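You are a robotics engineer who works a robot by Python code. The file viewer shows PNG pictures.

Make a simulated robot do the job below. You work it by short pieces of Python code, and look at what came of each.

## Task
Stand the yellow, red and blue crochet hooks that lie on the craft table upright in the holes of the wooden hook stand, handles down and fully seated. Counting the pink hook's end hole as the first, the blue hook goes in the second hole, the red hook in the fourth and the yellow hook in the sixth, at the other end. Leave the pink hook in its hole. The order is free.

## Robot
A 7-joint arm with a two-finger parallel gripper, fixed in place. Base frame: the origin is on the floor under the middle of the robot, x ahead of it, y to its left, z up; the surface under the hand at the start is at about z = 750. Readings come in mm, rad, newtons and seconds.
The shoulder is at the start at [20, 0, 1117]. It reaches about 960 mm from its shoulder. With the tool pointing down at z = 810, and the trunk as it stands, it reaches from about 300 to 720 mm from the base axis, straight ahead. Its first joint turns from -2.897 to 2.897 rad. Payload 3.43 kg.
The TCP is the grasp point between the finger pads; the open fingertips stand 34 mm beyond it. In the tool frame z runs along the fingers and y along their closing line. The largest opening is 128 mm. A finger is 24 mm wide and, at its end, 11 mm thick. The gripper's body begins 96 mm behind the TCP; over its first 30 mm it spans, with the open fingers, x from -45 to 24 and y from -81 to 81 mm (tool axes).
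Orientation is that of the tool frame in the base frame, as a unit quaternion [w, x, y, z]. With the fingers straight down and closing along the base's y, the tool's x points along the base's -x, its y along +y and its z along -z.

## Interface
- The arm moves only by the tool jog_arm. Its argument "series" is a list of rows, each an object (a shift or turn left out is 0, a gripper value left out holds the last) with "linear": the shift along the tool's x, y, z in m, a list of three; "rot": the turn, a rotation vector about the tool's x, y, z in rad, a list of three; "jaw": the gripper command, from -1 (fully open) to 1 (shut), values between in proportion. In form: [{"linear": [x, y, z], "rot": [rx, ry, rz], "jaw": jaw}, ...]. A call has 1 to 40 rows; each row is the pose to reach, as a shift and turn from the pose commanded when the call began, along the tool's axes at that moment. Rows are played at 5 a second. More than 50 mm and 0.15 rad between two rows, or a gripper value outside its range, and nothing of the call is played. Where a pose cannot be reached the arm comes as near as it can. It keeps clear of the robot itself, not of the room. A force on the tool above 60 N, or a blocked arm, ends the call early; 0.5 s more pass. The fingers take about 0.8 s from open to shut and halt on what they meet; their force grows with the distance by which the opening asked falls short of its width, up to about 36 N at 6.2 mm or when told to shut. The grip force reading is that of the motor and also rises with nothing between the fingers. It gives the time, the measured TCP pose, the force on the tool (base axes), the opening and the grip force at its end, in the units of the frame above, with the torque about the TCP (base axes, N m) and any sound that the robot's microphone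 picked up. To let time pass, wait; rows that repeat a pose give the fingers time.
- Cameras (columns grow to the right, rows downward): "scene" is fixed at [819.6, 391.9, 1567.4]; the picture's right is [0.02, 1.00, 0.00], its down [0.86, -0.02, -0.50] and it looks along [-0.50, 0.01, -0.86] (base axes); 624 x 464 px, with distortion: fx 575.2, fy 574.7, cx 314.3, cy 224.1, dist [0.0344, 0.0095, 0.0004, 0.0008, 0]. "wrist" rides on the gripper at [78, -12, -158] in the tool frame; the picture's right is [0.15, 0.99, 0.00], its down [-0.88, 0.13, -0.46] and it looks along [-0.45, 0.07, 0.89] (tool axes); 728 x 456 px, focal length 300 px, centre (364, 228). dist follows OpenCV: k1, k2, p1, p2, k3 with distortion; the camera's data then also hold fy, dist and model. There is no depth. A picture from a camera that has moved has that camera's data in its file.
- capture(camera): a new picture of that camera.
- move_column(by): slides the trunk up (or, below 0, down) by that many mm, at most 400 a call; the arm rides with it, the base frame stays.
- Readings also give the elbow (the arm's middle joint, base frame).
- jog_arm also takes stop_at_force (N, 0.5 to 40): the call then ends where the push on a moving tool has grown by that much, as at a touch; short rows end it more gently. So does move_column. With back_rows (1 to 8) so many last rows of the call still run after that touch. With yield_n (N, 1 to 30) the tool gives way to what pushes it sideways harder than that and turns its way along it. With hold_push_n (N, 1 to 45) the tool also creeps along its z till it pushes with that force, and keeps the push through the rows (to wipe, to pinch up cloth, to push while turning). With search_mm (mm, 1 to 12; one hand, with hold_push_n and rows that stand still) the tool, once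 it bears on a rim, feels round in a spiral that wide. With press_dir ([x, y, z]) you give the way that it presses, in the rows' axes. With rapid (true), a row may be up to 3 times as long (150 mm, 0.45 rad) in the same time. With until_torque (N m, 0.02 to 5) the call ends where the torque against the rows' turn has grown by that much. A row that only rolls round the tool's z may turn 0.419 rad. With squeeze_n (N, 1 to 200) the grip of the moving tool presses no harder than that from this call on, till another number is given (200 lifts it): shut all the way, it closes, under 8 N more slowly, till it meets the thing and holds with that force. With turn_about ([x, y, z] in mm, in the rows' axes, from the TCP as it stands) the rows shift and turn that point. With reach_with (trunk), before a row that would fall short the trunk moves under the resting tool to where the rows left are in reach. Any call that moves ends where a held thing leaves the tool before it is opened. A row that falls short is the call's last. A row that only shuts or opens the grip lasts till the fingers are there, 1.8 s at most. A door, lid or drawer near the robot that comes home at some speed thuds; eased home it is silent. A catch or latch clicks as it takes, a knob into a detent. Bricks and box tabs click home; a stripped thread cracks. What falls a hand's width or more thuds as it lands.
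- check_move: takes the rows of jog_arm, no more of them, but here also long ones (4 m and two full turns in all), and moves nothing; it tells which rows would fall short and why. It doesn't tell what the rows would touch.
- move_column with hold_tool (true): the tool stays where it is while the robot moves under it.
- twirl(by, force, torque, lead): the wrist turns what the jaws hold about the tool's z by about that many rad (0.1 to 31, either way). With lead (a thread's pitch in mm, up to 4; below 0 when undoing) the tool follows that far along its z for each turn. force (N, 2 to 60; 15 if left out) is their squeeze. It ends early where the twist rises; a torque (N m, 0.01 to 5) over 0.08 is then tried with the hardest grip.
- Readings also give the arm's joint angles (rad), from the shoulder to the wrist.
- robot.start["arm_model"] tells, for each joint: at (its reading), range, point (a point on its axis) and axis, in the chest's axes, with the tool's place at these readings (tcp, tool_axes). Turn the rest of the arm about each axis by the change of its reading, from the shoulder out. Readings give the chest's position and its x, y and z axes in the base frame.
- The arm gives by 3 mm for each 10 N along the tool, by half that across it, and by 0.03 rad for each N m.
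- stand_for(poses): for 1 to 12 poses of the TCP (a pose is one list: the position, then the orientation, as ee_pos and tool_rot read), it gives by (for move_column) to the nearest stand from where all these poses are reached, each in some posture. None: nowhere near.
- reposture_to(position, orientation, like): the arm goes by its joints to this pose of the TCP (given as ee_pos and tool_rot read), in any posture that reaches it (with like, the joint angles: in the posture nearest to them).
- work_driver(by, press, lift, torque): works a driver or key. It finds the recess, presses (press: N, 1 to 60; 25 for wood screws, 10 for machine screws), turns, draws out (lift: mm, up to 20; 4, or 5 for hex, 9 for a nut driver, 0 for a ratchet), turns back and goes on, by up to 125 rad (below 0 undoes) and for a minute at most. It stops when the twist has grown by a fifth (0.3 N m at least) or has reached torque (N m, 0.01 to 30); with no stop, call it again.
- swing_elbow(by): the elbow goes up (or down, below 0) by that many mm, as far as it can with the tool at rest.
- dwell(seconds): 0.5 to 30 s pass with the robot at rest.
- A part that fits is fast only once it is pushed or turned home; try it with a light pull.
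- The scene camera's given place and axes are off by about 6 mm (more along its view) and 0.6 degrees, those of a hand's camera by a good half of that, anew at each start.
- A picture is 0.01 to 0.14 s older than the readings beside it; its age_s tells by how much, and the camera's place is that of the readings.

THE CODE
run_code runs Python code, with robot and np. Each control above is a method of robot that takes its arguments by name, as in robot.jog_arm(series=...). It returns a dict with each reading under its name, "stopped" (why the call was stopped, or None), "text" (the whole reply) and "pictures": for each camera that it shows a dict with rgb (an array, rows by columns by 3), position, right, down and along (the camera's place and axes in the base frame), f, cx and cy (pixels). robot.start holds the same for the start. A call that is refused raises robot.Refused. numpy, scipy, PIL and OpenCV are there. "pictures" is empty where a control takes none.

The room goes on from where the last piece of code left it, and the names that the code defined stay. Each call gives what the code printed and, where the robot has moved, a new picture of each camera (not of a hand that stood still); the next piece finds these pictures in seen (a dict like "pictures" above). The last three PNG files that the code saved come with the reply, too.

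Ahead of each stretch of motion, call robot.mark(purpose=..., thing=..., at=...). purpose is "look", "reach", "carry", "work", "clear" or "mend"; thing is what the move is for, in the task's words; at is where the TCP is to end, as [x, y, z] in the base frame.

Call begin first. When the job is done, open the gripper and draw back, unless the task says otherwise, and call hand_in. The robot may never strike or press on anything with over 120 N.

Request:
begin()

```text
The code runs in /workdir/runs/start0.
clock: 0.0
ee_pos: [431.7, 171.0, 1007.5]
tool_rot: [0.0, 0.0, 1.0, -0.001]
ft_force: [0.5, -0.2, 0.7]
torque: [0.02, 0.03, 0.0]
gripper_width: 128.0
grip_force: 0.1
joint angles: [-0.384, 0.319, 0.016, 1.92, -0.007, 0.902, 0.401]
elbow: [153.5, 53.9, 1448.4]
trunk travel left (down, up): [-181.0, 143.0]
chest position: [-0.7, -0.5, 1117.1]
chest axes: [[1.0, 0.0, 0.0], [0.0, 1.0, 0.0], [0.0, 0.0, 1.0]]
at 0 s; pictures: scene, wrist
```

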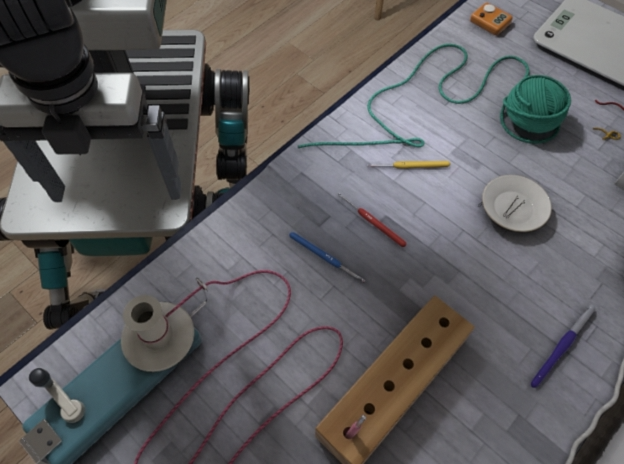

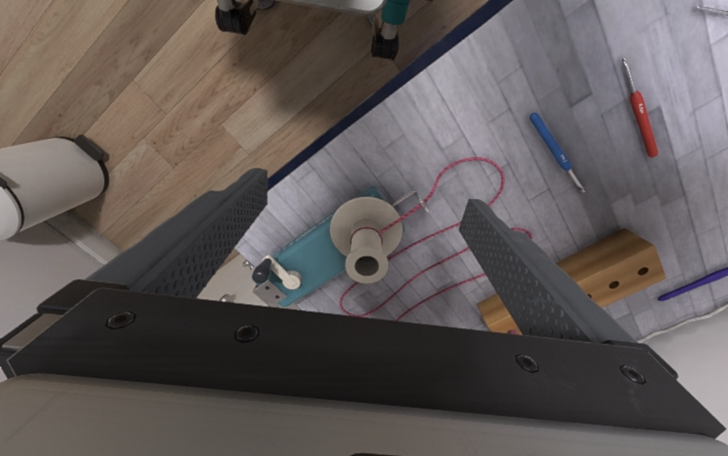

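```python
import cv2, json
from PIL import Image
st=robot.start
for k,v in st.items():
    if k!='pictures': print(k, v)
for c,p in st['pictures'].items():
    print(c,{k:v for k,v in p.items() if k!='rgb'}, p['rgb'].shape)
def crop(p,x0,y0,x1,y1,s,name):
    im=p['rgb'] if isinstance(p,dict) else p
    c=cv2.resize(im[y0:y1,x0:x1],None,fx=s,fy=s,interpolation=cv2.INTER_CUBIC)
    Image.fromarray(c).save(name)
crop(st['pictures']['scene'],270,130,490,300,5,'a.png')
crop(st['pictures']['scene'],300,280,500,464,5,'b.png')
crop(st['pictures']['wrist'],460,0,728,350,3,'c.png')
```

```text
stopped None
text clock: 0.0
ee_pos: [431.7, 171.0, 1007.5]
tool_rot: [0.0, 0.0, 1.0, -0.001]
ft_force: [0.5, -0.2, 0.7]
torque: [0.02, 0.03, 0.0]
gripper_width: 128.0
grip_force: 0.1
joint angles: [-0.384, 0.319, 0.016, 1.92, -0.007, 0.902, 0.401]
elbow: [153.5, 53.9, 1448.4]
trunk travel left (down, up): [-181.0, 143.0]
chest position: [-0.7, -0.5, 1117.1]
chest axes: [[1.0, 0.0, 0.0], [0.0, 1.0, 0.0], [0.0, 0.0, 1.0]]
clock 0.0
ee_pos [431.7, 171.0, 1007.5]
tool_rot [0.0, 0.0, 1.0, -0.001]
ft_force [0.5, -0.2, 0.7]
torque [0.02, 0.03, 0.0]
gripper_width 128.0
grip_force 0.1
joint angles [-0.384, 0.319, 0.016, 1.92, -0.007, 0.902, 0.401]
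elbow [153.5, 53.9, 1448.4]
trunk travel left (down, up) [-181.0, 143.0]
chest position [-0.7, -0.5, 1117.1]
chest axes [[1.0, 0.0, 0.0], [0.0, 1.0, 0.0], [0.0, 0.0, 1.0]]
arm_model {'at': [-0.38345, 0.3194, 0.01571, 1.91969, -0.00646, 0.90251, 0.4023], 'range': [[-2.86234, 2.86234], [-1.46608, 2.05949], [-2.56563, 2.56563], [0.03491, 2.56563], [-2.86234, 2.86234], [-2.00713, 2.00713], [-3.00197, 3.00197]], 'point': [[20.0, 0.0, -150.0], [20.0, 0.0, 0.0], [51.4, 12.7, 102.5], [156.3, 55.6, 330.5], [257.8, 98.5, 289.4], [429.7, 171.6, 141.9], [429.7, 171.6, 71.9]], 'axis': [[0.0, 0.0, -1.0], [-0.3741, 0.9274, 0.0], [0.2912, 0.1174, 0.9494], [-0.3878, 0.9217, 0.0049], [0.7223, 0.3072, -0.6196], [-0.3916, 0.9202, -0.0002], [0.0002, -0.0001, -1.0]], 'slides': [False, False, False, False, False, False, False], 'tcp': [429.8, 171.6, -109.1], 'tool_axes': [[-1.0, 0.0, -0.0002], [0.0, 1.0, -0.0001], [0.0002, -0.0001, -1.0]]}
scene {'position': array([ 819.6,  391.9, 1567.4]), 'right': array([0.0243, 0.9997, 0.    ]), 'down': array([ 0.8639, -0.021 , -0.5032]), 'along': array([-0.503 ,  0.0122, -0.8642]), 'f': 575.2, 'cx': 314.3, 'cy': 224.1, 'fy': 574.7, 'dist': array([0.0344, 0.0095, 0.0004, 0.0008, 0.    ]), 'model': 'radial', 'age_s': 0.07} (464, 624, 3)
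wrist {'position': array([ 351.5,  161.2, 1167.3]), 'right': array([-0.1466,  0.9892, -0.0014]), 'down': array([0.8812, 0.1312, 0.4543]), 'along': array([ 0.4496,  0.0654, -0.8909]), 'f': 299.8, 'cx': 364.0, 'cy': 228.0, 'age_s': 0.03} (456, 728, 3)
at 0 s; pictures: a.png, b.png, c.png
```

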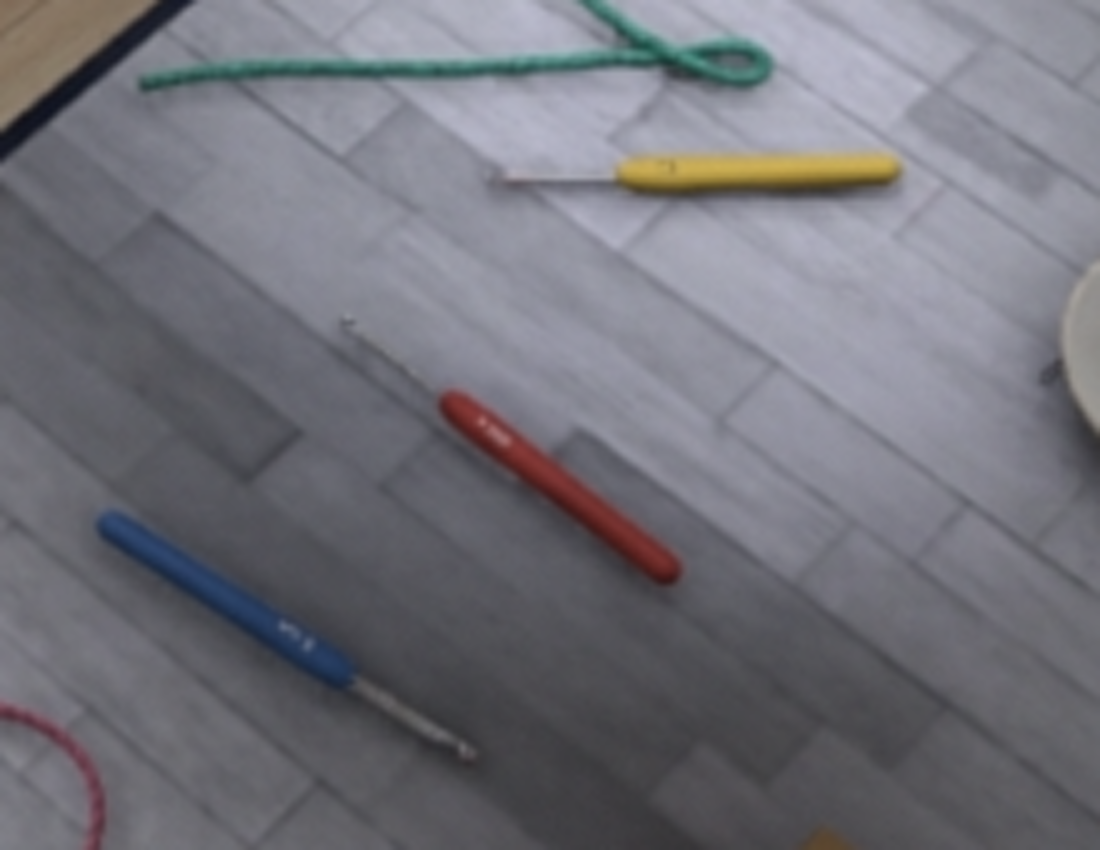

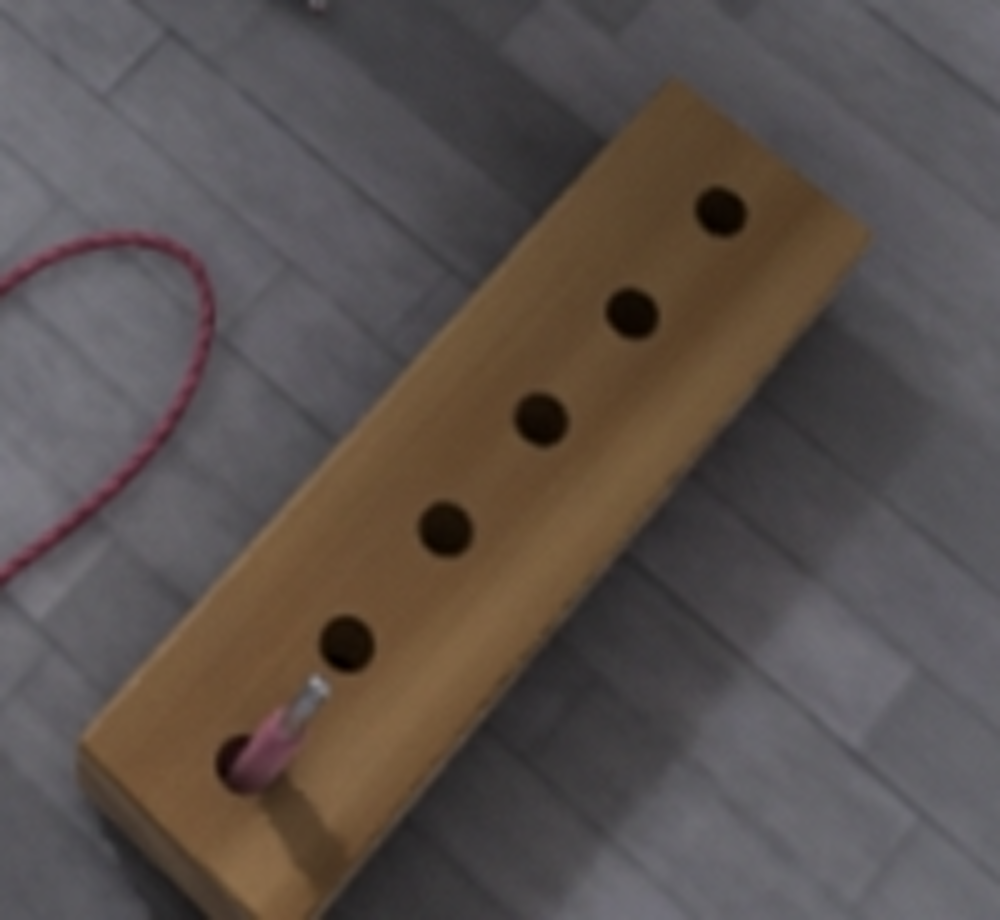

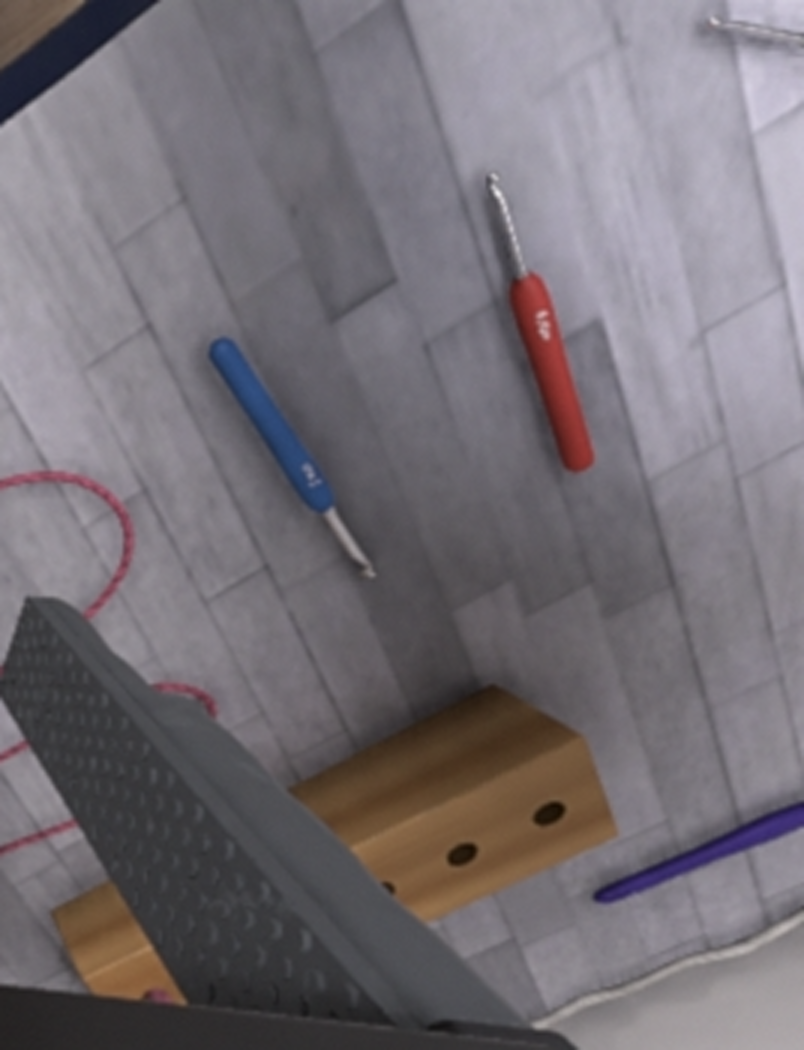

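```python
from scipy.spatial.transform import Rotation as Rot
np.set_printoptions(precision=3,suppress=True,linewidth=150)
def ray(p,u,v):
    fy=p.get('fy',p['f'])
    if 'dist' in p:
        K=np.array([[p['f'],0,p['cx']],[0,fy,p['cy']],[0,0,1]])
        x,y=cv2.undistortPoints(np.array([[[u,v]]],float),K,np.array(p['dist'],float))[0,0]
    else:
        x=(u-p['cx'])/p['f'];y=(v-p['cy'])/fy
    d=np.array(p['along'])+x*np.array(p['right'])+y*np.array(p['down'])
    return np.array(p['position'],float),d/np.linalg.norm(d)
def onz(p,u,v,z):
    o,d=ray(p,u,v);return o+d*(z-o[2])/d[2]
def proj(p,X):
    X=np.atleast_2d(X)-np.array(p['position'])
    z=X@np.array(p['along']);x=X@np.array(p['right'])/z;y=X@np.array(p['down'])/z
    if 'dist' in p:
        k1,k2,p1,p2,k3=p['dist'];r2=x*x+y*y;k=1+k1*r2+k2*r2**2+k3*r2**3
        x,y=x*k+2*p1*x*y+p2*(r2+2*x*x),y*k+p1*(r2+2*y*y)+2*p2*x*y
    return np.c_[p['cx']+p['f']*x,p['cy']+p.get('fy',p['f'])*y]
def tri(*rs):
    A=np.zeros((3,3));b=np.zeros(3)
    for o,d in rs:
        M=np.eye(3)-np.outer(d,d);A+=M;b+=M@o
    X=np.linalg.solve(A,b)
    return X,[round(float(np.linalg.norm(np.cross(X-o,d))),1) for o,d in rs]
S0=st['pictures']['scene'];W0=st['pictures']['wrist']
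def uc(x0,y0,s): return lambda a,b:(x0+(a+.5)/s-.5,y0+(b+.5)/s-.5)
A=uc(270,130,5);B=uc(300,280,5);C=uc(460,0,3)
pairs={'blue butt':(A(101,518),C(218,341)),'blue neck':(A(350,680),C(328,510)),'blue tip':(A(474,757),C(372,576)),
'red butt':(A(678,577),C(580,470)),'red neck':(A(443,396),C(524,275)),'red tip':(A(343,319),C(491,175)),
'yel tip':(A(492,179),C(708,22)),'h6':(B(720,212),C(549,813)),'h5':(B(632,313),C(461,854)),'c1':(B(675,77),C(583,737)),'c2':(B(874,234),C(617,832))}
for k,(a,b) in pairs.items():
    print(k,*tri(ray(S0,*a),ray(W0,*b)), onz(S0,*a,756), onz(W0,*b,756))
print(onz(S0,*A(902,168),756),onz(S0,*A(618,175),756))
print(onz(W0,*C(494,686),750))
```

```text
blue butt [366.736 367.981 771.257] [6.2, 6.2] [363.408 363.325 756.   ] [363.177 381.488 756.   ]
blue neck [426.658 444.159 772.565] [5.9, 5.9] [423.529 441.127 756.   ] [426.143 461.739 756.   ]
blue tip [453.097 480.247 770.836] [5.4, 5.4] [450.796 478.113 756.   ] [453.736 497.498 756.   ]
red butt [393.128 547.53  771.066] [4.6, 4.6] [389.481 547.485 756.   ] [391.622 567.056 756.   ]
red neck [325.153 478.041 773.303] [5.3, 5.3] [319.736 476.804 756.   ] [319.96  497.034 756.   ]
red tip [294.824 446.684 773.6  ] [5.0, 5.0] [288.437 445.051 756.   ] [288.219 464.092 756.   ]
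yel tip [238.791 499.248 772.459] [4.3, 4.3] [231.726 499.301 756.   ] [230.133 517.437 756.   ]
h6 [538.772 578.906 818.337] [4.9, 4.9] [519.777 590.612 756.   ] [569.561 659.972 756.   ]
h5 [567.05  551.325 818.094] [4.7, 4.7] [550.01  560.797 756.   ] [602.99  626.563 756.   ]
c1 [498.613 571.695 817.804] [4.6, 4.6] [476.473 583.014 756.   ] [521.883 650.326 756.   ]
c2 [545.248 620.234 815.914] [4.6, 4.6] [527.501 634.824 756.   ] [575.877 704.754 756.   ]
[230.699 641.62  756.   ] [231.13  543.077 756.   ]
[502.804 593.905 750.   ]
at 0 s; pictures: none, as the robot has not moved
```

```python
crop(S0,0,60,220,220,5,'a.png')
crop(W0,180,150,560,330,3,'b.png')
crop(S0,10,260,250,464,4,'c.png')
for k,a,b in [('cone top',(142,312),(367,266)),('guide',(201,283),(424,205)),('knob',(39,377),(261,273))]:
    print(k,*tri(ray(S0,*a),ray(W0,*b)))
```

```text
cone top [543.433 187.336 885.29 ] [5.5, 5.5]
guide [480.962 247.325 834.354] [5.6, 5.6]
knob [608.612  53.754 835.462] [4.5, 4.5]
at 0 s; pictures: a.png, b.png, c.png
```

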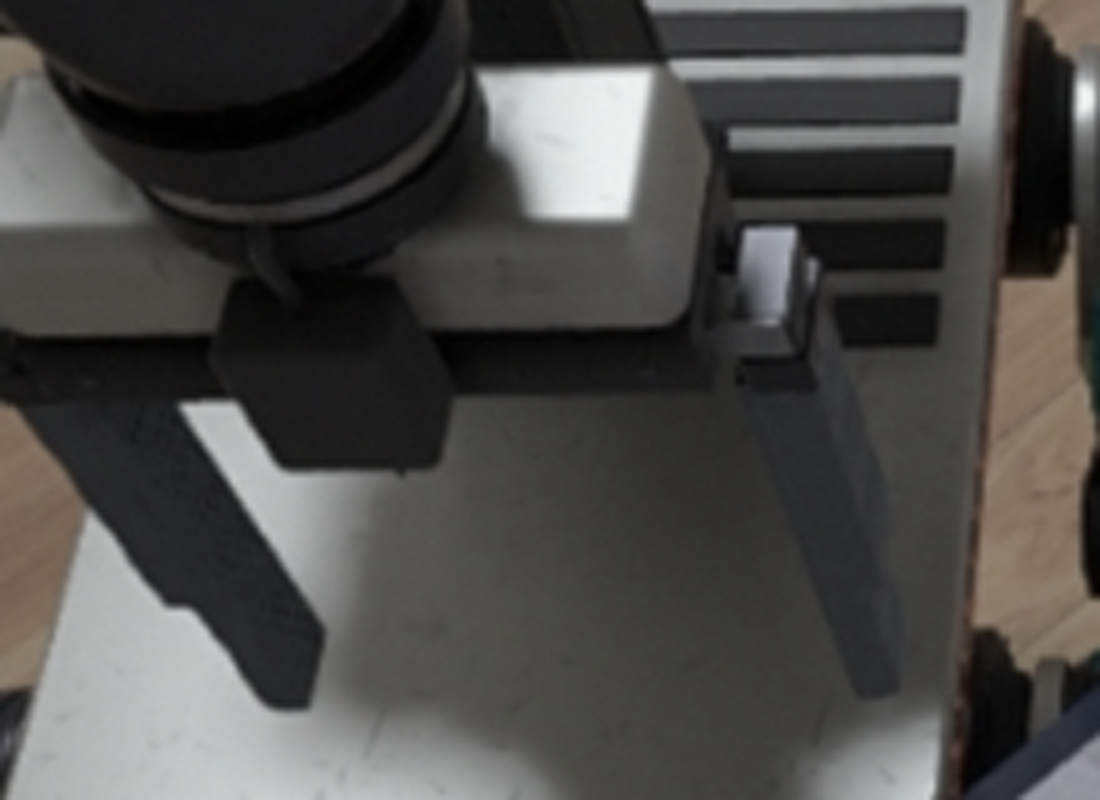

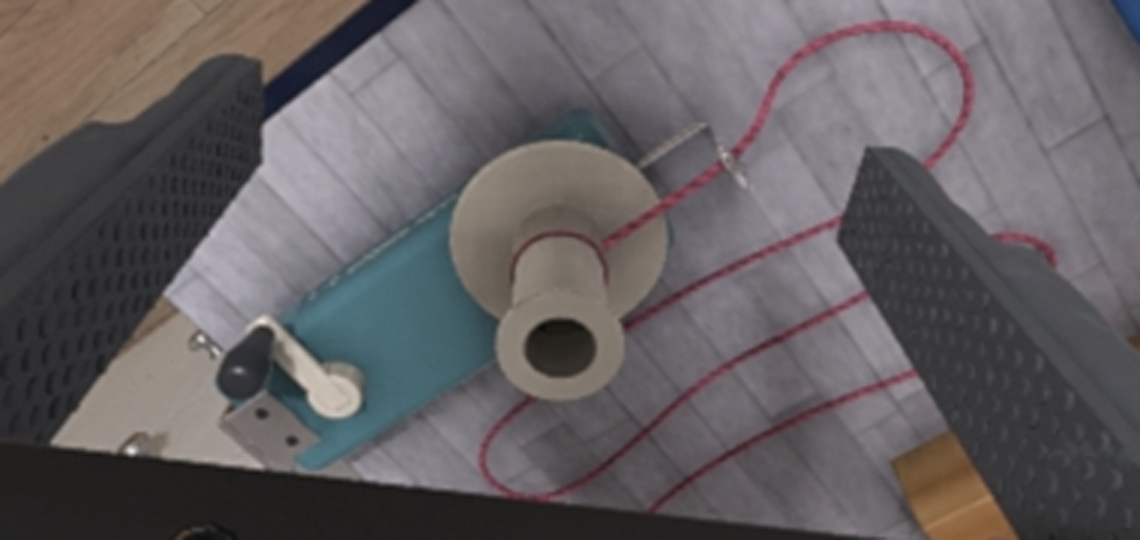

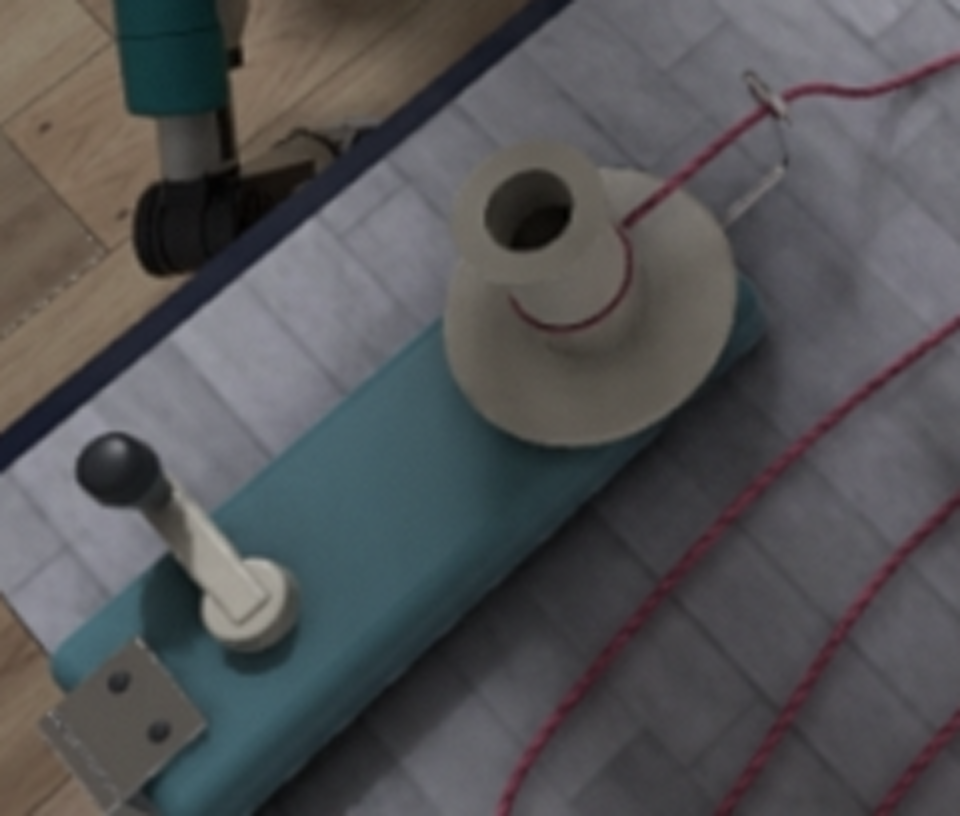

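```python
from scipy.optimize import least_squares
def q2R(q): return Rot.from_quat([q[1],q[2],q[3],q[0]]).as_matrix()
def R2q(R):
    x,y,z,w=Rot.from_matrix(R).as_quat();return [w,x,y,z]
P0=np.array(st['ee_pos']);R0=q2R(st['tool_rot'])
def camR(p): return np.c_[p['right'],p['down'],p['along']]
print('cam in tool',R0.T@(W0['position']-P0));print(R0.T@camR(W0))
D=uc(180,150,3)
for nm,uv,y in [('L+',D(262,62),-64),('L-',D(262,160),-64),('R+',D(867,148),64),('R-',D(836,238),64)]:
    o,d=ray(W0,*uv);o=R0.T@(o-P0);d=R0.T@d
    print(nm,o+d*(y-o[1])/d[1],o+d*(34-o[2])/d[2])
for x in(-12,12):
    for y in(-64,64): print(x,y,(proj(S0,P0+R0@np.array([x,y,34]))-[0,60])*5+2)
am=st['arm_model'];AT=np.array(am['at']);RG=np.array(am['range']);PT=np.array(am['point']);AX=np.array(am['axis']);AX/=np.linalg.norm(AX,axis=1)[:,None]
CH=np.array(st['chest position'])
def fk(q,ch=CH,full=False):
    R=np.eye(3);t=np.zeros(3);pts=[]
    for i in range(7):
        pts.append(R@PT[i]+t+ch)
        Ri=Rot.from_rotvec(AX[i]*(q[i]-AT[i])).as_matrix()
        t=t+R@(PT[i]-Ri@PT[i]);R=R@Ri
    out=(R@np.array(am['tcp'])+t+ch,R@np.array(am['tool_axes']).T)
    return out+(np.array(pts),) if full else out
def ik(P,R,q0,ch=CH,w=0.5):
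    def f(q):
        p,r=fk(q,ch);return np.r_[p-P,300*Rot.from_matrix(r@R.T).as_rotvec(),w*(q-q0)]
    s=least_squares(f,np.clip(q0,RG[:,0]+1e-3,RG[:,1]-1e-3),bounds=(RG[:,0],RG[:,1]))
    return s.x,np.linalg.norm(s.fun[:6])
Z=np.array([0,0,1.])
def az(a): return np.array([np.cos(np.radians(a)),np.sin(np.radians(a)),0])
def Rpick(h,th):
    t=np.radians(th);z=-np.cos(t)*Z+np.sin(t)*h;x=np.cos(t)*h+np.sin(t)*Z
    return np.c_[x,np.cross(z,x),z]
def Rplace(a,th):
    t=np.radians(th);d=az(a);z=np.cos(t)*d-np.sin(t)*Z;x=-np.cos(t)*Z-np.sin(t)*d
    return np.c_[x,np.cross(z,x),z]
for th in (20,25,30,35):
    for nm,g,a,q0 in [('blue',[412,430,760],232,[-.8,.8,0,1,0,1.6,0]),('red',[337,497,760],45,[-1,.5,0,1.7,0,.4,2.9]),('red',[337,497,760],45,[-1,.5,0,1.7,0,.4,-2.9]),('yel',[234,565,760],90,[-1.2,.5,0,1.7,0,.4,2.9]),('yel',[234,565,760],90,[-1.2,.5,0,1.7,0,.4,-2.9])]:
        R=Rpick(az(a),th);P=np.array(g)-R[:,2]*28
        print(th,nm,*ik(P,R,np.array(q0)))
    for nm,g,a in [('h2',[650,467,840],30),('h4',[594,523,840],42),('h6',[538,580,840],48)]:
        R=Rplace(a,th);P=np.array(g)-R[:,2]*28
        print(th,nm,*ik(P,R,np.array([-.8,.8,0,1.7,0,-.6,0])))
```

```text
cam in tool [  80.2   -10.12 -159.78]
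[[ 0.147 -0.881 -0.45 ]
 [ 0.989  0.13   0.067]
 [-0.001 -0.455  0.891]]
L+ [ 16.704 -64.     29.89 ] [ 15.329 -65.167  34.   ]
L- [ -6.329 -64.     29.981] [ -8.162 -65.141  34.   ]
R+ [22.158 64.    13.419] [15.261 72.808 34.   ]
R- [ 0.693 64.    14.15 ] [-8.381 72.459 34.   ]
-12 -64 [[356.814 740.111]]
-12 64 [[890.802 730.006]]
12 -64 [[375.247 657.233]]
12 64 [[899.999 647.831]]
20 blue [-0.839  1.328  0.007  0.776 -0.03   1.387 -0.055] 0.0011595418111247208
20 red [-1.227  0.909 -0.237  1.765  0.484  0.165  3.002] 0.0016789415248290942
20 red [-1.142  0.897 -0.126  1.765 -0.005  0.148 -2.843] 0.0007124151994888693
20 yel [-0.983  0.936  0.213  1.689 -0.047  0.217  2.699] 0.0009782148225699222
20 yel [-0.812  0.984  0.448  1.689 -0.744  0.278 -3.002] 0.003645985948643276
20 h2 [-0.751  1.14  -0.077  1.557  0.229 -0.772 -0.031] 0.0006637981012073747
20 h4 [-0.756  1.123 -0.018  1.6    0.011 -0.803  0.013] 0.00047247626519012766
20 h6 [-0.836  1.125  0.01   1.596  0.008 -0.8   -0.013] 0.00047399505182316534
25 blue [-0.844  1.495 -0.001  0.453 -0.026  1.629 -0.059] 0.006536144170741895
25 red [-1.198  0.892 -0.177  1.841  0.47   0.001  3.002] 0.0014185430833179172
25 red [-1.198  0.892 -0.177  1.841  0.044  0.001 -2.856] 0.0010750512825459405
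25 yel [-0.904  0.937  0.284  1.762 -0.112  0.082  2.711] 0.001342506825347832
25 yel [-0.838  0.955  0.371  1.762 -0.725  0.106 -3.002] 0.0029591289078350607
25 h2 [-0.761  1.101 -0.096  1.549  0.234 -0.635 -0.029] 0.0006876446177747856
25 h4 [-0.755  1.083 -0.018  1.592  0.009 -0.667  0.013] 0.00032561525849896303
25 h6 [-0.837  1.084  0.009  1.587  0.01  -0.665 -0.013] 0.00033344452612843304
30 blue [-0.843  1.626  0.034  0.202 -0.065  1.808 -0.058] 13.675975360780535
30 red [-1.165  0.887 -0.116  1.908  0.456 -0.165  3.002] 0.0013604257116837824
30 red [-1.243  0.897 -0.21   1.908  0.113 -0.147 -2.892] 0.0013779703375216585
30 yel [-0.833  0.949  0.34   1.827 -0.206 -0.051  2.753] 0.0016613921290835085
30 yel [-0.872  0.938  0.29   1.827 -0.708 -0.067 -3.002] 0.002370986652030656
30 h2 [-0.775  1.072 -0.124  1.527  0.236 -0.491 -0.018] 0.0008557623776028828
30 h4 [-0.754  1.05  -0.017  1.57   0.007 -0.526  0.013] 0.0003410999636998386
30 h6 [-0.839  1.052  0.006  1.565  0.012 -0.523 -0.013] 0.0003570138086160189
35 blue [-0.847  1.634  0.006  0.202 -0.042  1.851 -0.06 ] 31.541702132399074
35 red [-1.129  0.895 -0.056  1.965  0.441 -0.331  3.002] 0.001514993928003623
35 red [-1.267  0.91  -0.217  1.965  0.183 -0.296 -2.935] 0.0016061509822794186
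35 yel [-0.784  0.965  0.364  1.882 -0.315 -0.186  2.816] 0.0018811000176096734
35 yel [-0.913  0.934  0.207  1.882 -0.691 -0.241 -3.002] 0.0019463528390859213
35 h2 [-0.793  1.052 -0.159  1.49   0.225 -0.341  0.01 ] 0.0011227911635596649
35 h4 [-0.752  1.027 -0.015  1.534  0.005 -0.379  0.012] 0.0005520808566984412
35 h6 [-0.842  1.028  0.001  1.529  0.013 -0.376 -0.01 ] 0.0005700050357987322
at 0 s; pictures: none, as the robot has not moved
```

```python
from scipy.spatial.transform import Slerp
cmd={'P':P0.copy(),'R':R0.copy(),'w':128.}
last=st
def jaw(w): return float(np.clip(1-2*w/128,-1,1))
def rows_of(poses):
    rows=[]
    for ps in poses:
        P,R=ps[0],ps[1]
        r={'linear':[float(v) for v in cmd['R'].T@(P-cmd['P'])/1000],'rot':[float(v) for v in Rot.from_matrix(cmd['R'].T@R).as_rotvec()]}
        if len(ps)>2 and ps[2] is not None: r['jaw']=jaw(ps[2])
        rows.append(r)
    return rows
def go(poses,**kw):
    global last
    r=robot.jog_arm(series=rows_of(poses),**kw);last=r
    if r['stopped'] is None:
        cmd['P']=poses[-1][0].copy();cmd['R']=poses[-1][1].copy()
    else:
        cmd['P']=np.array(r['ee_pos']);cmd['R']=q2R(r['tool_rot'])
    for ps in poses:
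        if len(ps)>2 and ps[2] is not None: cmd['w']=ps[2]
    print('stopped:',r['stopped']);print(r['text'])
    print('err',np.array(r['ee_pos'])-poses[-1][0],Rot.from_matrix(q2R(r['tool_rot'])@poses[-1][1].T).as_rotvec())
    return r
def ease(t): return 0.5-0.5*np.cos(np.pi*np.clip(t,0,1))
def rint(Ra,Rb,s): return Ra@Rot.from_rotvec(s*Rot.from_matrix(Ra.T@Rb).as_rotvec()).as_matrix()
def line(P,R,n,w=None,via=None):
    out=[]
    for i in range(1,n+1):
        s=ease(i/n)
        p=cmd['P']+(P-cmd['P'])*s if via is None else (1-s)**2*cmd['P']+2*s*(1-s)*via+s*s*P
        out.append((p,rint(cmd['R'],R,s),None if w is None else cmd['w']+(w-cmd['w'])*min(1,i/(n*0.8))))
    return out
views=[dict(P=P0,R=R0,W=W0,S=S0,w=128.,name='start')]
def snap(name,n=4):
    ws=[robot.capture(camera='wrist') for i in range(n)];ss=[robot.capture(camera='scene') for i in range(n)]
    W=dict(ws[-1]['pictures']['wrist']);S=dict(ss[-1]['pictures']['scene'])
    W['rgb']=np.mean([a['pictures']['wrist']['rgb'] for a in ws],0).round().astype(np.uint8)
    S['rgb']=np.mean([a['pictures']['scene']['rgb'] for a in ss],0).round().astype(np.uint8)
    r=ws[-1] if 'ee_pos' in ws[-1] else last
    views.append(dict(P=np.array(r['ee_pos']),R=q2R(r['tool_rot']),W=W,S=S,w=r['gripper_width'],name=name))
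    print('view',len(views)-1,name,r['ee_pos'],r['tool_rot'],r['gripper_width'],ws[-1].get('clock'))
    return views[-1]
Rb=Rpick(az(232.5),20)
Pb=np.array([411,428,757+105.])-Rb[:,2]*28
path=line(Pb,Rb,14,w=42,via=np.array([424,400,1005.]))
print(robot.check_move(series=rows_of(path))['text'])
robot.mark(purpose='reach',thing='blue crochet hook',at=[float(v) for v in Pb])
go(path)
v=snap('blue hover',2)
```

```text
every row is in reach
stopped: None
clock: 3.5
ee_pos: [414.0, 435.0, 889.7]
tool_rot: [-0.156, -0.436, 0.883, -0.077]
ft_force: [0.5, 0.2, 0.5]
torque: [0.01, 0.0, -0.02]
gripper_width: 43.1
grip_force: 0.1
joint angles: [-0.75, 1.136, 0.225, 0.876, -0.218, 1.497, 0.021]
elbow: [266.1, 237.8, 1237.1]
joints allow a turn about the tool's z of: [3.316, -3.316]
trunk travel left (down, up): [-181.0, 143.0]
chest position: [-0.7, -0.5, 1117.1]
chest axes: [[1.0, 0.0, 0.0], [0.0, 1.0, 0.0], [0.0, 0.0, 1.0]]
err [-2.83  -0.598  1.389] [-0.     0.     0.001]
view 1 blue hover [414.0, 435.0, 889.7] [-0.156, -0.436, 0.883, -0.077] 43.1 None
at 3 s; pictures: scene, wrist
```

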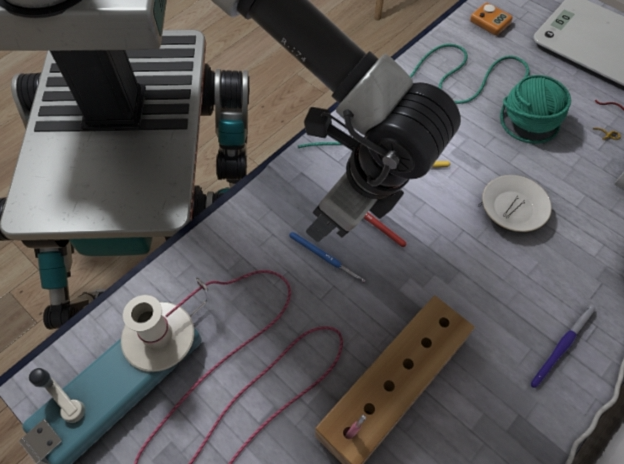

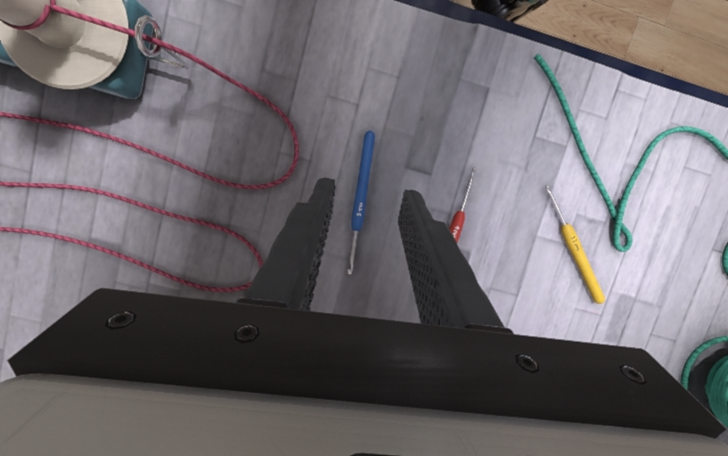

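```python
v1=views[1]
print('cam in tool',v1['R'].T@(v1['W']['position']-v1['P']));print(v1['R'].T@camR(v1['W']))
print(robot.capture(camera='wrist').keys())
X0,X1,Y0,Y1=100,800,100,850
def ortho(p,z,res=1.0,box=None):
    x0,x1,y0,y1=box or (X0,X1,Y0,Y1)
    xs=np.arange(x0,x1,res);ys=np.arange(y0,y1,res)
    G=np.stack(np.meshgrid(xs,ys,indexing='ij'),-1).reshape(-1,2)
    G=np.c_[G,np.full(len(G),z)]
    uv=proj(p,G);uv[(G-p['position'])@p['along']<20]=-10
    uv=uv.reshape(len(xs),len(ys),2).astype(np.float32)
    return cv2.remap(p['rgb'],uv[...,0],uv[...,1],cv2.INTER_CUBIC,borderValue=0)
o=[ortho(p,750) for p in (S0,W0,v1['W'])]
Image.fromarray(np.hstack(o)).save('a.png')
crop(v1['W'],280,110,490,330,5,'b.png')
```

```text
cam in tool [  76.971  -11.647 -159.907]
[[ 0.146 -0.88  -0.452]
 [ 0.989  0.13   0.066]
 [ 0.001 -0.456  0.89 ]]
dict_keys(['stopped', 'text', 'taken', 'pictures'])
at 3 s; pictures: b.png
```

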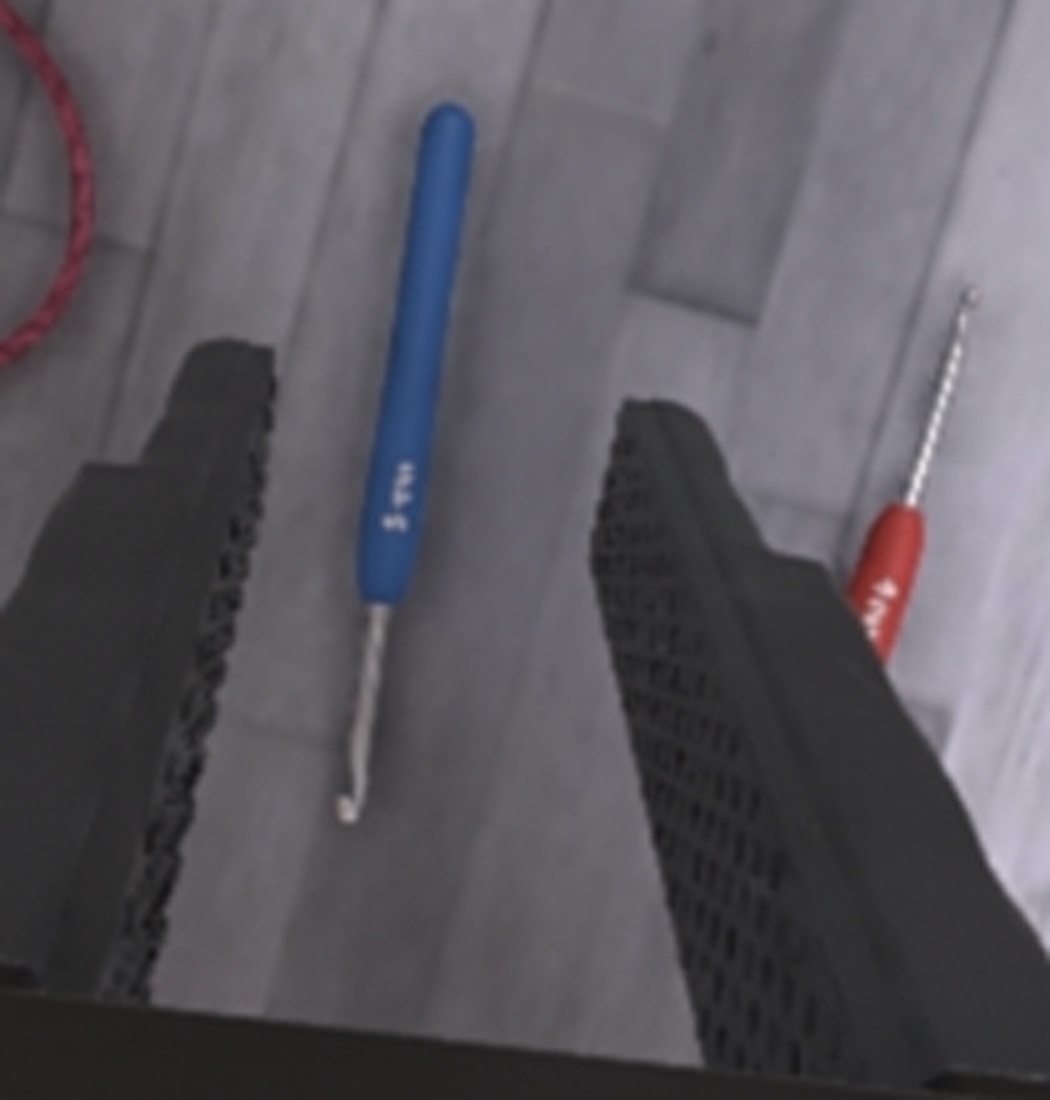

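```python
for i in range(3):
    c=robot.capture(camera='wrist');print(c['text'],c['taken'],c['pictures']['wrist']['position'],c['pictures']['wrist']['along'],np.abs(c['pictures']['wrist']['rgb'].astype(int)-v1['W']['rgb']).mean())
print(last['pictures'].keys())
if 'wrist' in last['pictures']: print(last['pictures']['wrist']['position'])
print(seen['wrist']['position'] if 'wrist' in seen else None)
print(fk(np.array(last['joint angles']))[0],last['ee_pos'],Pb)
print(fk(np.array(st['joint angles']))[0],st['ee_pos'])
Image.fromarray(cv2.resize(np.hstack(o),None,fx=0.7,fy=0.7,interpolation=cv2.INTER_AREA)).save('a.png')
```

```text
taken  [ 412.6  414.  1066.3] [ 0.02   0.135 -0.991] 4.098905115352483
taken  [ 412.6  414.  1066.3] [ 0.02   0.135 -0.991] 16.230619617955146
taken  [ 412.6  414.  1066.3] [ 0.02   0.135 -0.991] 4.860903259751944
dict_keys([])
[ 412.6  414.  1066.3]
[415.428 434.316 889.663] [414.0, 435.0, 889.7] [416.83  435.598 888.311]
[ 429.029  171.364 1008.086] [431.7, 171.0, 1007.5]
at 3 s; pictures: a.png
```

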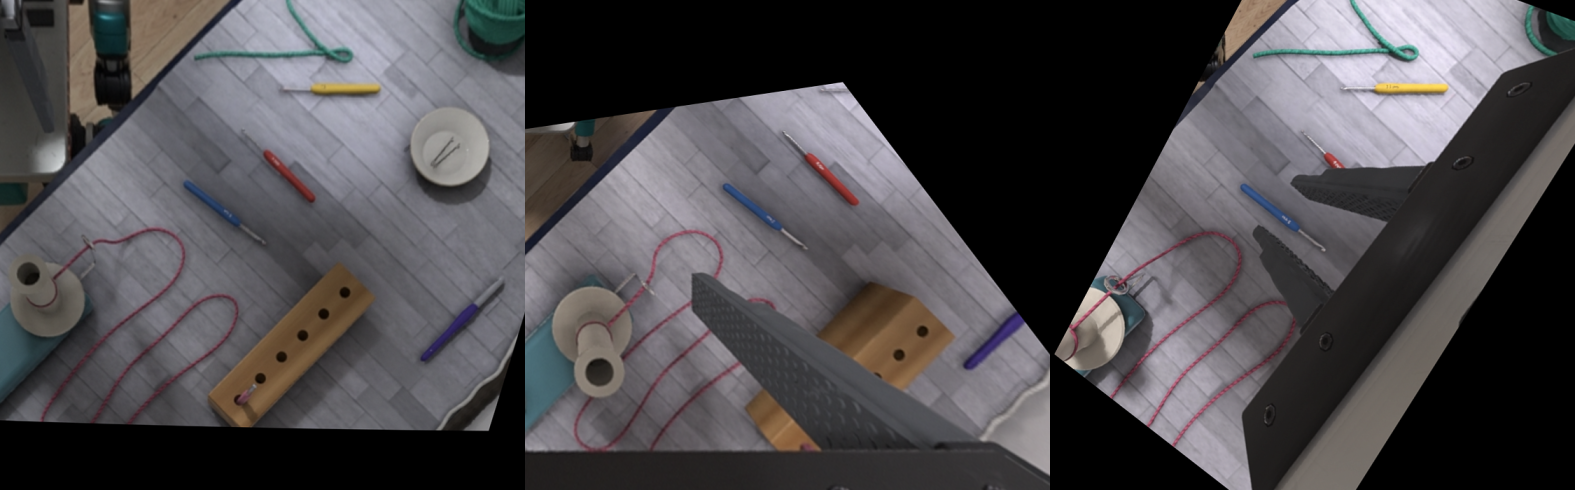

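```python
views[0]['q']=np.array(st['joint angles']);views[1]['q']=np.array(last['joint angles'])
views[0]['ch']=CH;views[1]['ch']=np.array(last['chest position'])
def orthn(M):
    u,_,vt=np.linalg.svd(M);return u@vt
def mount():
    ts=[];Rs=[]
    for v in views:
        p,r=fk(v['q'],v['ch']);p=0.75*p+0.25*v['P'];r=orthn(r+v['R'])
        ts.append(r.T@(v['W']['position']-p));Rs.append(r.T@camR(v['W']))
    return np.mean(ts,0),orthn(np.sum(Rs,0)),np.array(ts)
TC,RC,_=mount();print(TC,_)
def toolpose(W):
    R=orthn(camR(W))@RC.T;return W['position']-R@TC,R
def corr(p,d):
    R=orthn(camR(p));q=dict(p);q['position']=p['position']+R@d[:3]
    R=R@Rot.from_rotvec(d[3:6]).as_matrix();q['right'],q['down'],q['along']=R.T
    return q
cal=dict(s=np.zeros(6),w=np.zeros(6),z=752.,e={})
def cam(key,c=None):
    c=c or cal;k,i=key
    if k=='S': return corr(views[i]['S'],c['s'])
    return corr(views[i]['W'],c['w']+c['e'].get(i,np.zeros(6)))
def hp(im):
    g=np.log(cv2.cvtColor(im,cv2.COLOR_RGB2GRAY).astype(np.float32)+10)
    return cv2.GaussianBlur(g,(0,0),1.2)-cv2.GaussianBlur(g,(0,0),5)
def tmask(im):
    b=cv2.GaussianBlur(im,(0,0),1.5).astype(float);m=b.mean(2)+1e-3
    ok=(m>50)&((b[...,2]-b[...,1])/m>0.02)&((b.max(2)-b.min(2))/m<0.2)&(b[...,2]>=b[...,0]-1)
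    ok=cv2.morphologyEx(ok.astype(np.uint8),cv2.MORPH_CLOSE,np.ones((3,3),np.uint8))
    return cv2.erode(ok,np.ones((9,9),np.uint8))>0
def match(ka,kb,sr=25,hw=18,step=14,thr=0.7):
    pa,pb=cam(ka),cam(kb);z=cal['z']
    oa,ob=ortho(pa,z),ortho(pb,z);a,b=hp(oa),hp(ob);ma,mb=tmask(oa),tmask(ob)
    out=[]
    for i in range(hw+sr,a.shape[0]-hw-sr,step):
        for j in range(hw+sr,a.shape[1]-hw-sr,step):
            if ma[i-hw:i+hw+1,j-hw:j+hw+1].mean()<0.98 or not mb[i,j]: continue
            t=a[i-hw:i+hw+1,j-hw:j+hw+1]
            gx,gy=np.gradient(t);ev=np.linalg.eigvalsh([[(gx*gx).sum(),(gx*gy).sum()],[(gx*gy).sum(),(gy*gy).sum()]])
            if ev[0]/ev[1]<0.15: continue
            r=cv2.matchTemplate(b[i-hw-sr:i+hw+sr+1,j-hw-sr:j+hw+sr+1],t,cv2.TM_CCOEFF_NORMED)
            k,l=np.unravel_index(r.argmax(),r.shape)
            if r[k,l]<thr or min(k,l)<1 or max(k,l)>=2*sr: continue
            g=np.array([r[k+1,l]-r[k-1,l],r[k,l+1]-r[k,l-1]])/2
            hxy=(r[k+1,l+1]+r[k-1,l-1]-r[k+1,l-1]-r[k-1,l+1])/4
            H=np.array([[r[k+1,l]+r[k-1,l]-2*r[k,l],hxy],[hxy,r[k,l+1]+r[k,l-1]-2*r[k,l]]])
            s=-np.linalg.solve(H,g)
            if np.abs(s).max()>1: continue
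            ii,jj=i+k-sr,j+l-sr
            if mb[ii-hw:ii+hw+1,jj-hw:jj+hw+1].mean()<0.98: continue
            out.append(np.r_[proj(pa,[X0+i,Y0+j,z])[0],proj(pb,[X0+ii+s[0],Y0+jj+s[1],z])[0]])
    return np.array(out).reshape(-1,4)
def nrm(p,uv):
    uv=np.atleast_2d(uv).astype(float)
    if 'dist' in p:
        K=np.array([[p['f'],0,p['cx']],[0,p['fy'],p['cy']],[0,0,1]])
        xy=cv2.undistortPoints(uv[:,None,:].copy(),K,np.array(p['dist'],float))[:,0]
    else: xy=(uv-[p['cx'],p['cy']])/p['f']
    return np.c_[xy,np.ones(len(xy))]
def onzv(p,uv,z):
    d=nrm(p,uv)@camR(p).T;return p['position']+d*((z-p['position'][2])/d[:,2])[:,None]
M={}
for ka,kb in [(('S',0),('W',0)),(('S',0),('W',1)),(('W',0),('W',1))]:
    M[ka,kb]=match(ka,kb);print(ka,kb,len(M[ka,kb]))
E=uc(280,110,5)
PTS={'h6':[(('S',0),B(720,212)),(('W',0),C(549,813))],'h5':[(('S',0),B(632,313)),(('W',0),C(461,854))],
 'cone':[(('S',0),uc(10,260,4)(528,209)),(('W',0),D(560,347))]}
# finger tip corners in the wrist picture: view, side, x, pixel
FIN=[(0,-1,12,D(262,62)),(0,-1,-12,D(262,160)),(0,1,12,D(867,148)),(0,1,-12,D(836,238)),(1,-1,12,E(274,348)),(1,1,12,E(621,400)),(1,1,-12,E(589,552))]
def solve(usefin=True):
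    n=len(views);fv=sorted(set(f[0] for f in FIN))
    def un(x): return dict(s=x[:6]*[1,1,1,1e-3,1e-3,1e-3],w=x[6:12]*[1,1,1,1e-3,1e-3,1e-3],z=x[12],e={i:x[13+6*i:19+6*i]*[1,1,1,1e-3,1e-3,1e-3] for i in range(n)})
    def f(x,rep=False):
        c=un(x);cs={}
        def cm(k):
            if k not in cs: cs[k]=cam(k,c)
            return cs[k]
        r=[x[:3]/[5,5,8],x[3:6]/8,x[6:9]/3,x[9:12]/5,[(x[12]-750)/5]]
        if 'ZT' in globals(): r.append([(x[12]-ZT)/0.7])
        r.append((x[13:13+6*n].reshape(n,6)/[.4,.4,.4,1,1,1]).ravel())
        for (ka,kb),m in M.items():
            if not len(m): continue
            d=(onzv(cm(ka),m[:,:2],c['z'])-onzv(cm(kb),m[:,2:],c['z']))[:,:2]
            if rep: print(ka,kb,len(m),'median mm',np.median(np.linalg.norm(d,axis=1)).round(2))
            d=d/0.6;s=(d**2).sum(1)[:,None]+1e-9
            r.append((d*np.sqrt(np.log1p(s)/s)).ravel())
        for k,ob in PTS.items():
            X,e=tri(*[ray(cm(kk),*uv) for kk,uv in ob])
            if rep: print(k,X,e)
            for kk,uv in ob: r.append((proj(cm(kk),X)[0]-uv)/0.4)
        ex=x[13+6*n:]
        r.append([ex[0]/1.0]);r.append(ex[1:]/3)
        for i,sd,xx,uv in FIN:
            P,R=toolpose(views[i]['W'])
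            d=proj(corr(views[i]['W'],c['w']),P+R@np.array([xx,sd*(views[i]['w']/2+2+ex[1+fv.index(i)]),34+ex[0]]))[0]-uv
            if rep: print('fin',i,sd,xx,d)
            if usefin: r.append(d/0.8)
        if rep: print('ex',ex)
        return np.concatenate(r)
    x0=np.zeros(13+6*n+1+len(fv));sc=np.array([1,1,1,1e3,1e3,1e3]);x0[:6]=cal['s']*sc;x0[6:12]=cal['w']*sc;x0[12]=cal['z']
    s=least_squares(f,x0);f(s.x,True)
    sd=np.sqrt(np.diag(np.linalg.inv(s.jac.T@s.jac)))
    print('cost',s.cost,'\nscene',s.x[:6],'\nwrist',s.x[6:12],'\nz',s.x[12],'\nsd',sd[:13]);print(s.x[13:13+6*n].reshape(n,6))
    return un(s.x)
c1=solve(False);cal=solve(True)
```

```text
[  77.603  -10.415 -159.645] [[  78.138  -10.15  -159.384]
 [  77.067  -10.68  -159.905]]
('S', 0) ('W', 0) 164
('S', 0) ('W', 1) 139
('W', 0) ('W', 1) 58
('S', 0) ('W', 0) 164 median mm 0.18
('S', 0) ('W', 1) 139 median mm 0.33
('W', 0) ('W', 1) 58 median mm 0.15
h6 [541.662 588.278 813.233] [0.2, 0.2]
h5 [569.837 559.841 813.343] [0.2, 0.2]
cone [541.727 192.679 884.295] [0.2, 0.2]
fin 0 -1 12 [-5.06 -2.52]
fin 0 -1 -12 [-4.734 -0.948]
fin 0 1 12 [-8.695 -3.663]
fin 0 1 -12 [-8.049 -2.202]
fin 1 -1 12 [-6.876 -2.271]
fin 1 1 12 [-5.644 -2.855]
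fin 1 1 -12 [-5.897 -0.939]
ex [0. 0. 0.]
cost 107.22135846046424 
scene [ 0.486 -1.307  0.985 -0.583 14.585  6.135] 
wrist [ 1.376  1.961  4.829  2.298 -0.85   2.751] 
z 758.6285297078215 
sd [2.295 2.479 5.312 1.186 1.879 2.683 1.542 1.728 2.19  1.009 1.374 2.922 2.734]
[[ 0.041  0.12  -0.152 -0.293  0.724  0.136]
 [-0.016 -0.086  0.238  0.385 -0.758 -0.026]]
('S', 0) ('W', 0) 164 median mm 0.19
('S', 0) ('W', 1) 139 median mm 0.34
('W', 0) ('W', 1) 58 median mm 0.17
h6 [544.933 585.238 809.093] [0.1, 0.1]
h5 [573.108 556.587 809.204] [0.2, 0.2]
cone [543.411 188.07  880.411] [0.2, 0.2]
fin 0 -1 12 [-0.536 -0.406]
fin 0 -1 -12 [-0.32   1.505]
fin 0 1 12 [-0.39  -1.798]
fin 0 1 -12 [-0.171 -0.013]
fin 1 -1 12 [ 0.093 -0.078]
fin 1 1 12 [ 0.314 -1.07 ]
fin 1 1 -12 [-0.21   1.191]
ex [-0.002  0.432 -0.623]
cost 119.8937132723828 
scene [-3.904  2.233  0.084 -0.895 16.055  9.561] 
wrist [-2.65   0.283  7.429  2.531 -2.271  6.071] 
z 754.3018877963538 
sd [1.469 1.44  2.275 1.165 1.603 1.896 0.303 0.507 1.538 1.003 1.182 2.046 1.631]
[[-0.017  0.639 -0.103 -0.856  0.427  0.341]
 [ 0.424 -0.344  0.383  0.606  0.079  0.421]]
at 3 s; pictures: none, as the robot has not moved
```

```python
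from scipy.ndimage import map_coordinates
def samp(p,X):
    uv=proj(p,X.reshape(-1,3))
    return np.stack([map_coordinates(p['rgb'][...,c].astype(float),[uv[:,1],uv[:,0]],order=3) for c in range(3)],-1).reshape(X.shape)
def score(im,col):
    r,g,b=im[...,0],im[...,1],im[...,2]
    return {'blue':b-r,'red':r-g,'yellow':r-b}[col]
def handle(p,col,butt,neck,z,show=True):
    butt=np.r_[butt[:2],z];neck=np.r_[neck[:2],z]
    for it in range(3):
        u=(neck-butt)/np.linalg.norm(neck-butt);n=np.cross(Z,u)
        s=np.arange(-15,115,0.25);t=np.arange(-16,16.01,0.25)
        X=butt+s[:,None,None]*u+t[None,:,None]*n
        im=samp(p,X);sc=score(im,col);bg=np.percentile(sc,25);fg=np.percentile(sc,85)
        m=sc>(bg+fg)/2;wd=m.sum(1)*.25;c=(m*t).sum(1)/np.maximum(m.sum(1),1)
        ok=wd>2;s0,s1=s[ok][0],s[ok][-1];k=(s>s0+6)&(s<s1-6)&(wd>8)
        a,b=np.polyfit(s[k],c[k],1)
        butt,neck=butt+s0*u+(a*s0+b)*n,butt+s1*u+(a*s1+b)*n
    h=butt-neck
    print(col,'butt',butt,'neck',neck,'L',np.linalg.norm(h).round(1),'az',np.degrees(np.arctan2(h[1],h[0])).round(2))
    if show: print('  width',[(int(x),float(wd[np.abs(s-x)<1.1].mean().round(1))) for x in (1,2,4,6,10,20,30,40,50,60,65,70,75,80,85,90,93)])
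    return butt,neck
zt=cal['z']
for k in [('S',0),('W',0),('W',1)]:
    bb=handle(cam(k),'blue',[365,374],[427,452],zt+6)
for k in [('S',0),('W',0)]:
    rr=handle(cam(k),'red',[393,556],[322,487],zt+6)
for k in [('S',0),('W',1)]:
    yy=handle(cam(k),'yellow',[236,650],[235,553],zt+6)
HS=[B(241,763),B(347,644),B(446,529),B(541,419),B(632,313),B(720,212)]
for h in HS: print(onz(cam(('S',0)),*h,809.1))
Image.fromarray(ortho(cam(('S',0)),809.1,0.25,(490,740,390,640))).save('a.png')
```

```text
blue butt [368.078 373.789 760.302] neck [429.146 450.755 760.302] L 98.3 az -128.43
  width [(1, 6.5), (2, 8.4), (4, 10.6), (6, 11.3), (10, 11.6), (20, 12.2), (30, 11.8), (40, 12.0), (50, 12.1), (60, 12.0), (65, 12.0), (70, 11.8), (75, 11.9), (80, 12.5), (85, 12.5), (90, 11.9), (93, 11.1)]
blue butt [367.753 373.409 760.302] neck [429.472 451.454 760.302] L 99.5 az -128.34
  width [(1, 5.7), (2, 7.7), (4, 9.8), (6, 10.6), (10, 10.8), (20, 10.8), (30, 11.2), (40, 10.8), (50, 10.8), (60, 11.2), (65, 11.6), (70, 11.8), (75, 11.8), (80, 10.7), (85, 11.5), (90, 11.3), (93, 10.7)]
blue butt [368.298 374.253 760.302] neck [429.045 450.835 760.302] L 97.8 az -128.42
  width [(1, 6.2), (2, 8.0), (4, 9.8), (6, 10.4), (10, 10.8), (20, 10.8), (30, 10.7), (40, 10.6), (50, 10.5), (60, 11.1), (65, 11.5), (70, 11.4), (75, 9.9), (80, 11.0), (85, 11.9), (90, 11.4), (93, 10.4)]
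red butt [396.752 556.803 760.302] neck [326.464 487.44  760.302] L 98.8 az 44.62
  width [(1, 6.2), (2, 8.5), (4, 10.9), (6, 11.7), (10, 12.2), (20, 12.2), (30, 12.1), (40, 12.2), (50, 12.6), (60, 13.0), (65, 13.4), (70, 13.5), (75, 13.5), (80, 13.9), (85, 13.6), (90, 12.9), (93, 11.9)]
red butt [396.758 556.797 760.302] neck [327.127 487.836 760.302] L 98.0 az 44.72
  width [(1, 6.0), (2, 8.0), (4, 10.1), (6, 11.1), (10, 12.0), (20, 11.7), (30, 11.9), (40, 12.0), (50, 12.2), (60, 12.5), (65, 12.6), (70, 13.0), (75, 13.2), (80, 13.4), (85, 13.3), (90, 13.1), (93, 12.2)]
yellow butt [239.896 652.46  760.302] neck [238.998 554.714 760.302] L 97.8 az 89.47
  width [(1, 6.6), (2, 8.9), (4, 11.1), (6, 12.1), (10, 12.2), (20, 12.8), (30, 13.5), (40, 13.5), (50, 13.6), (60, 14.0), (65, 14.1), (70, 14.5), (75, 14.9), (80, 15.0), (85, 14.5), (90, 13.4), (93, 11.9)]
yellow butt [240.118 652.958 760.302] neck [239.082 554.963 760.302] L 98.0 az 89.39
  width [(1, 6.0), (2, 8.0), (4, 10.1), (6, 11.2), (10, 11.6), (20, 11.7), (30, 11.5), (40, 11.8), (50, 11.8), (60, 12.2), (65, 12.3), (70, 12.8), (75, 13.2), (80, 13.2), (85, 12.9), (90, 12.4), (93, 11.6)]
[685.082 442.296 809.1  ]
[657.251 471.484 809.1  ]
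[629.13  499.975 809.1  ]
[601.084 528.414 809.1  ]
[572.934 556.749 809.1  ]
[545.056 585.128 809.1  ]
at 3 s; pictures: a.png
```

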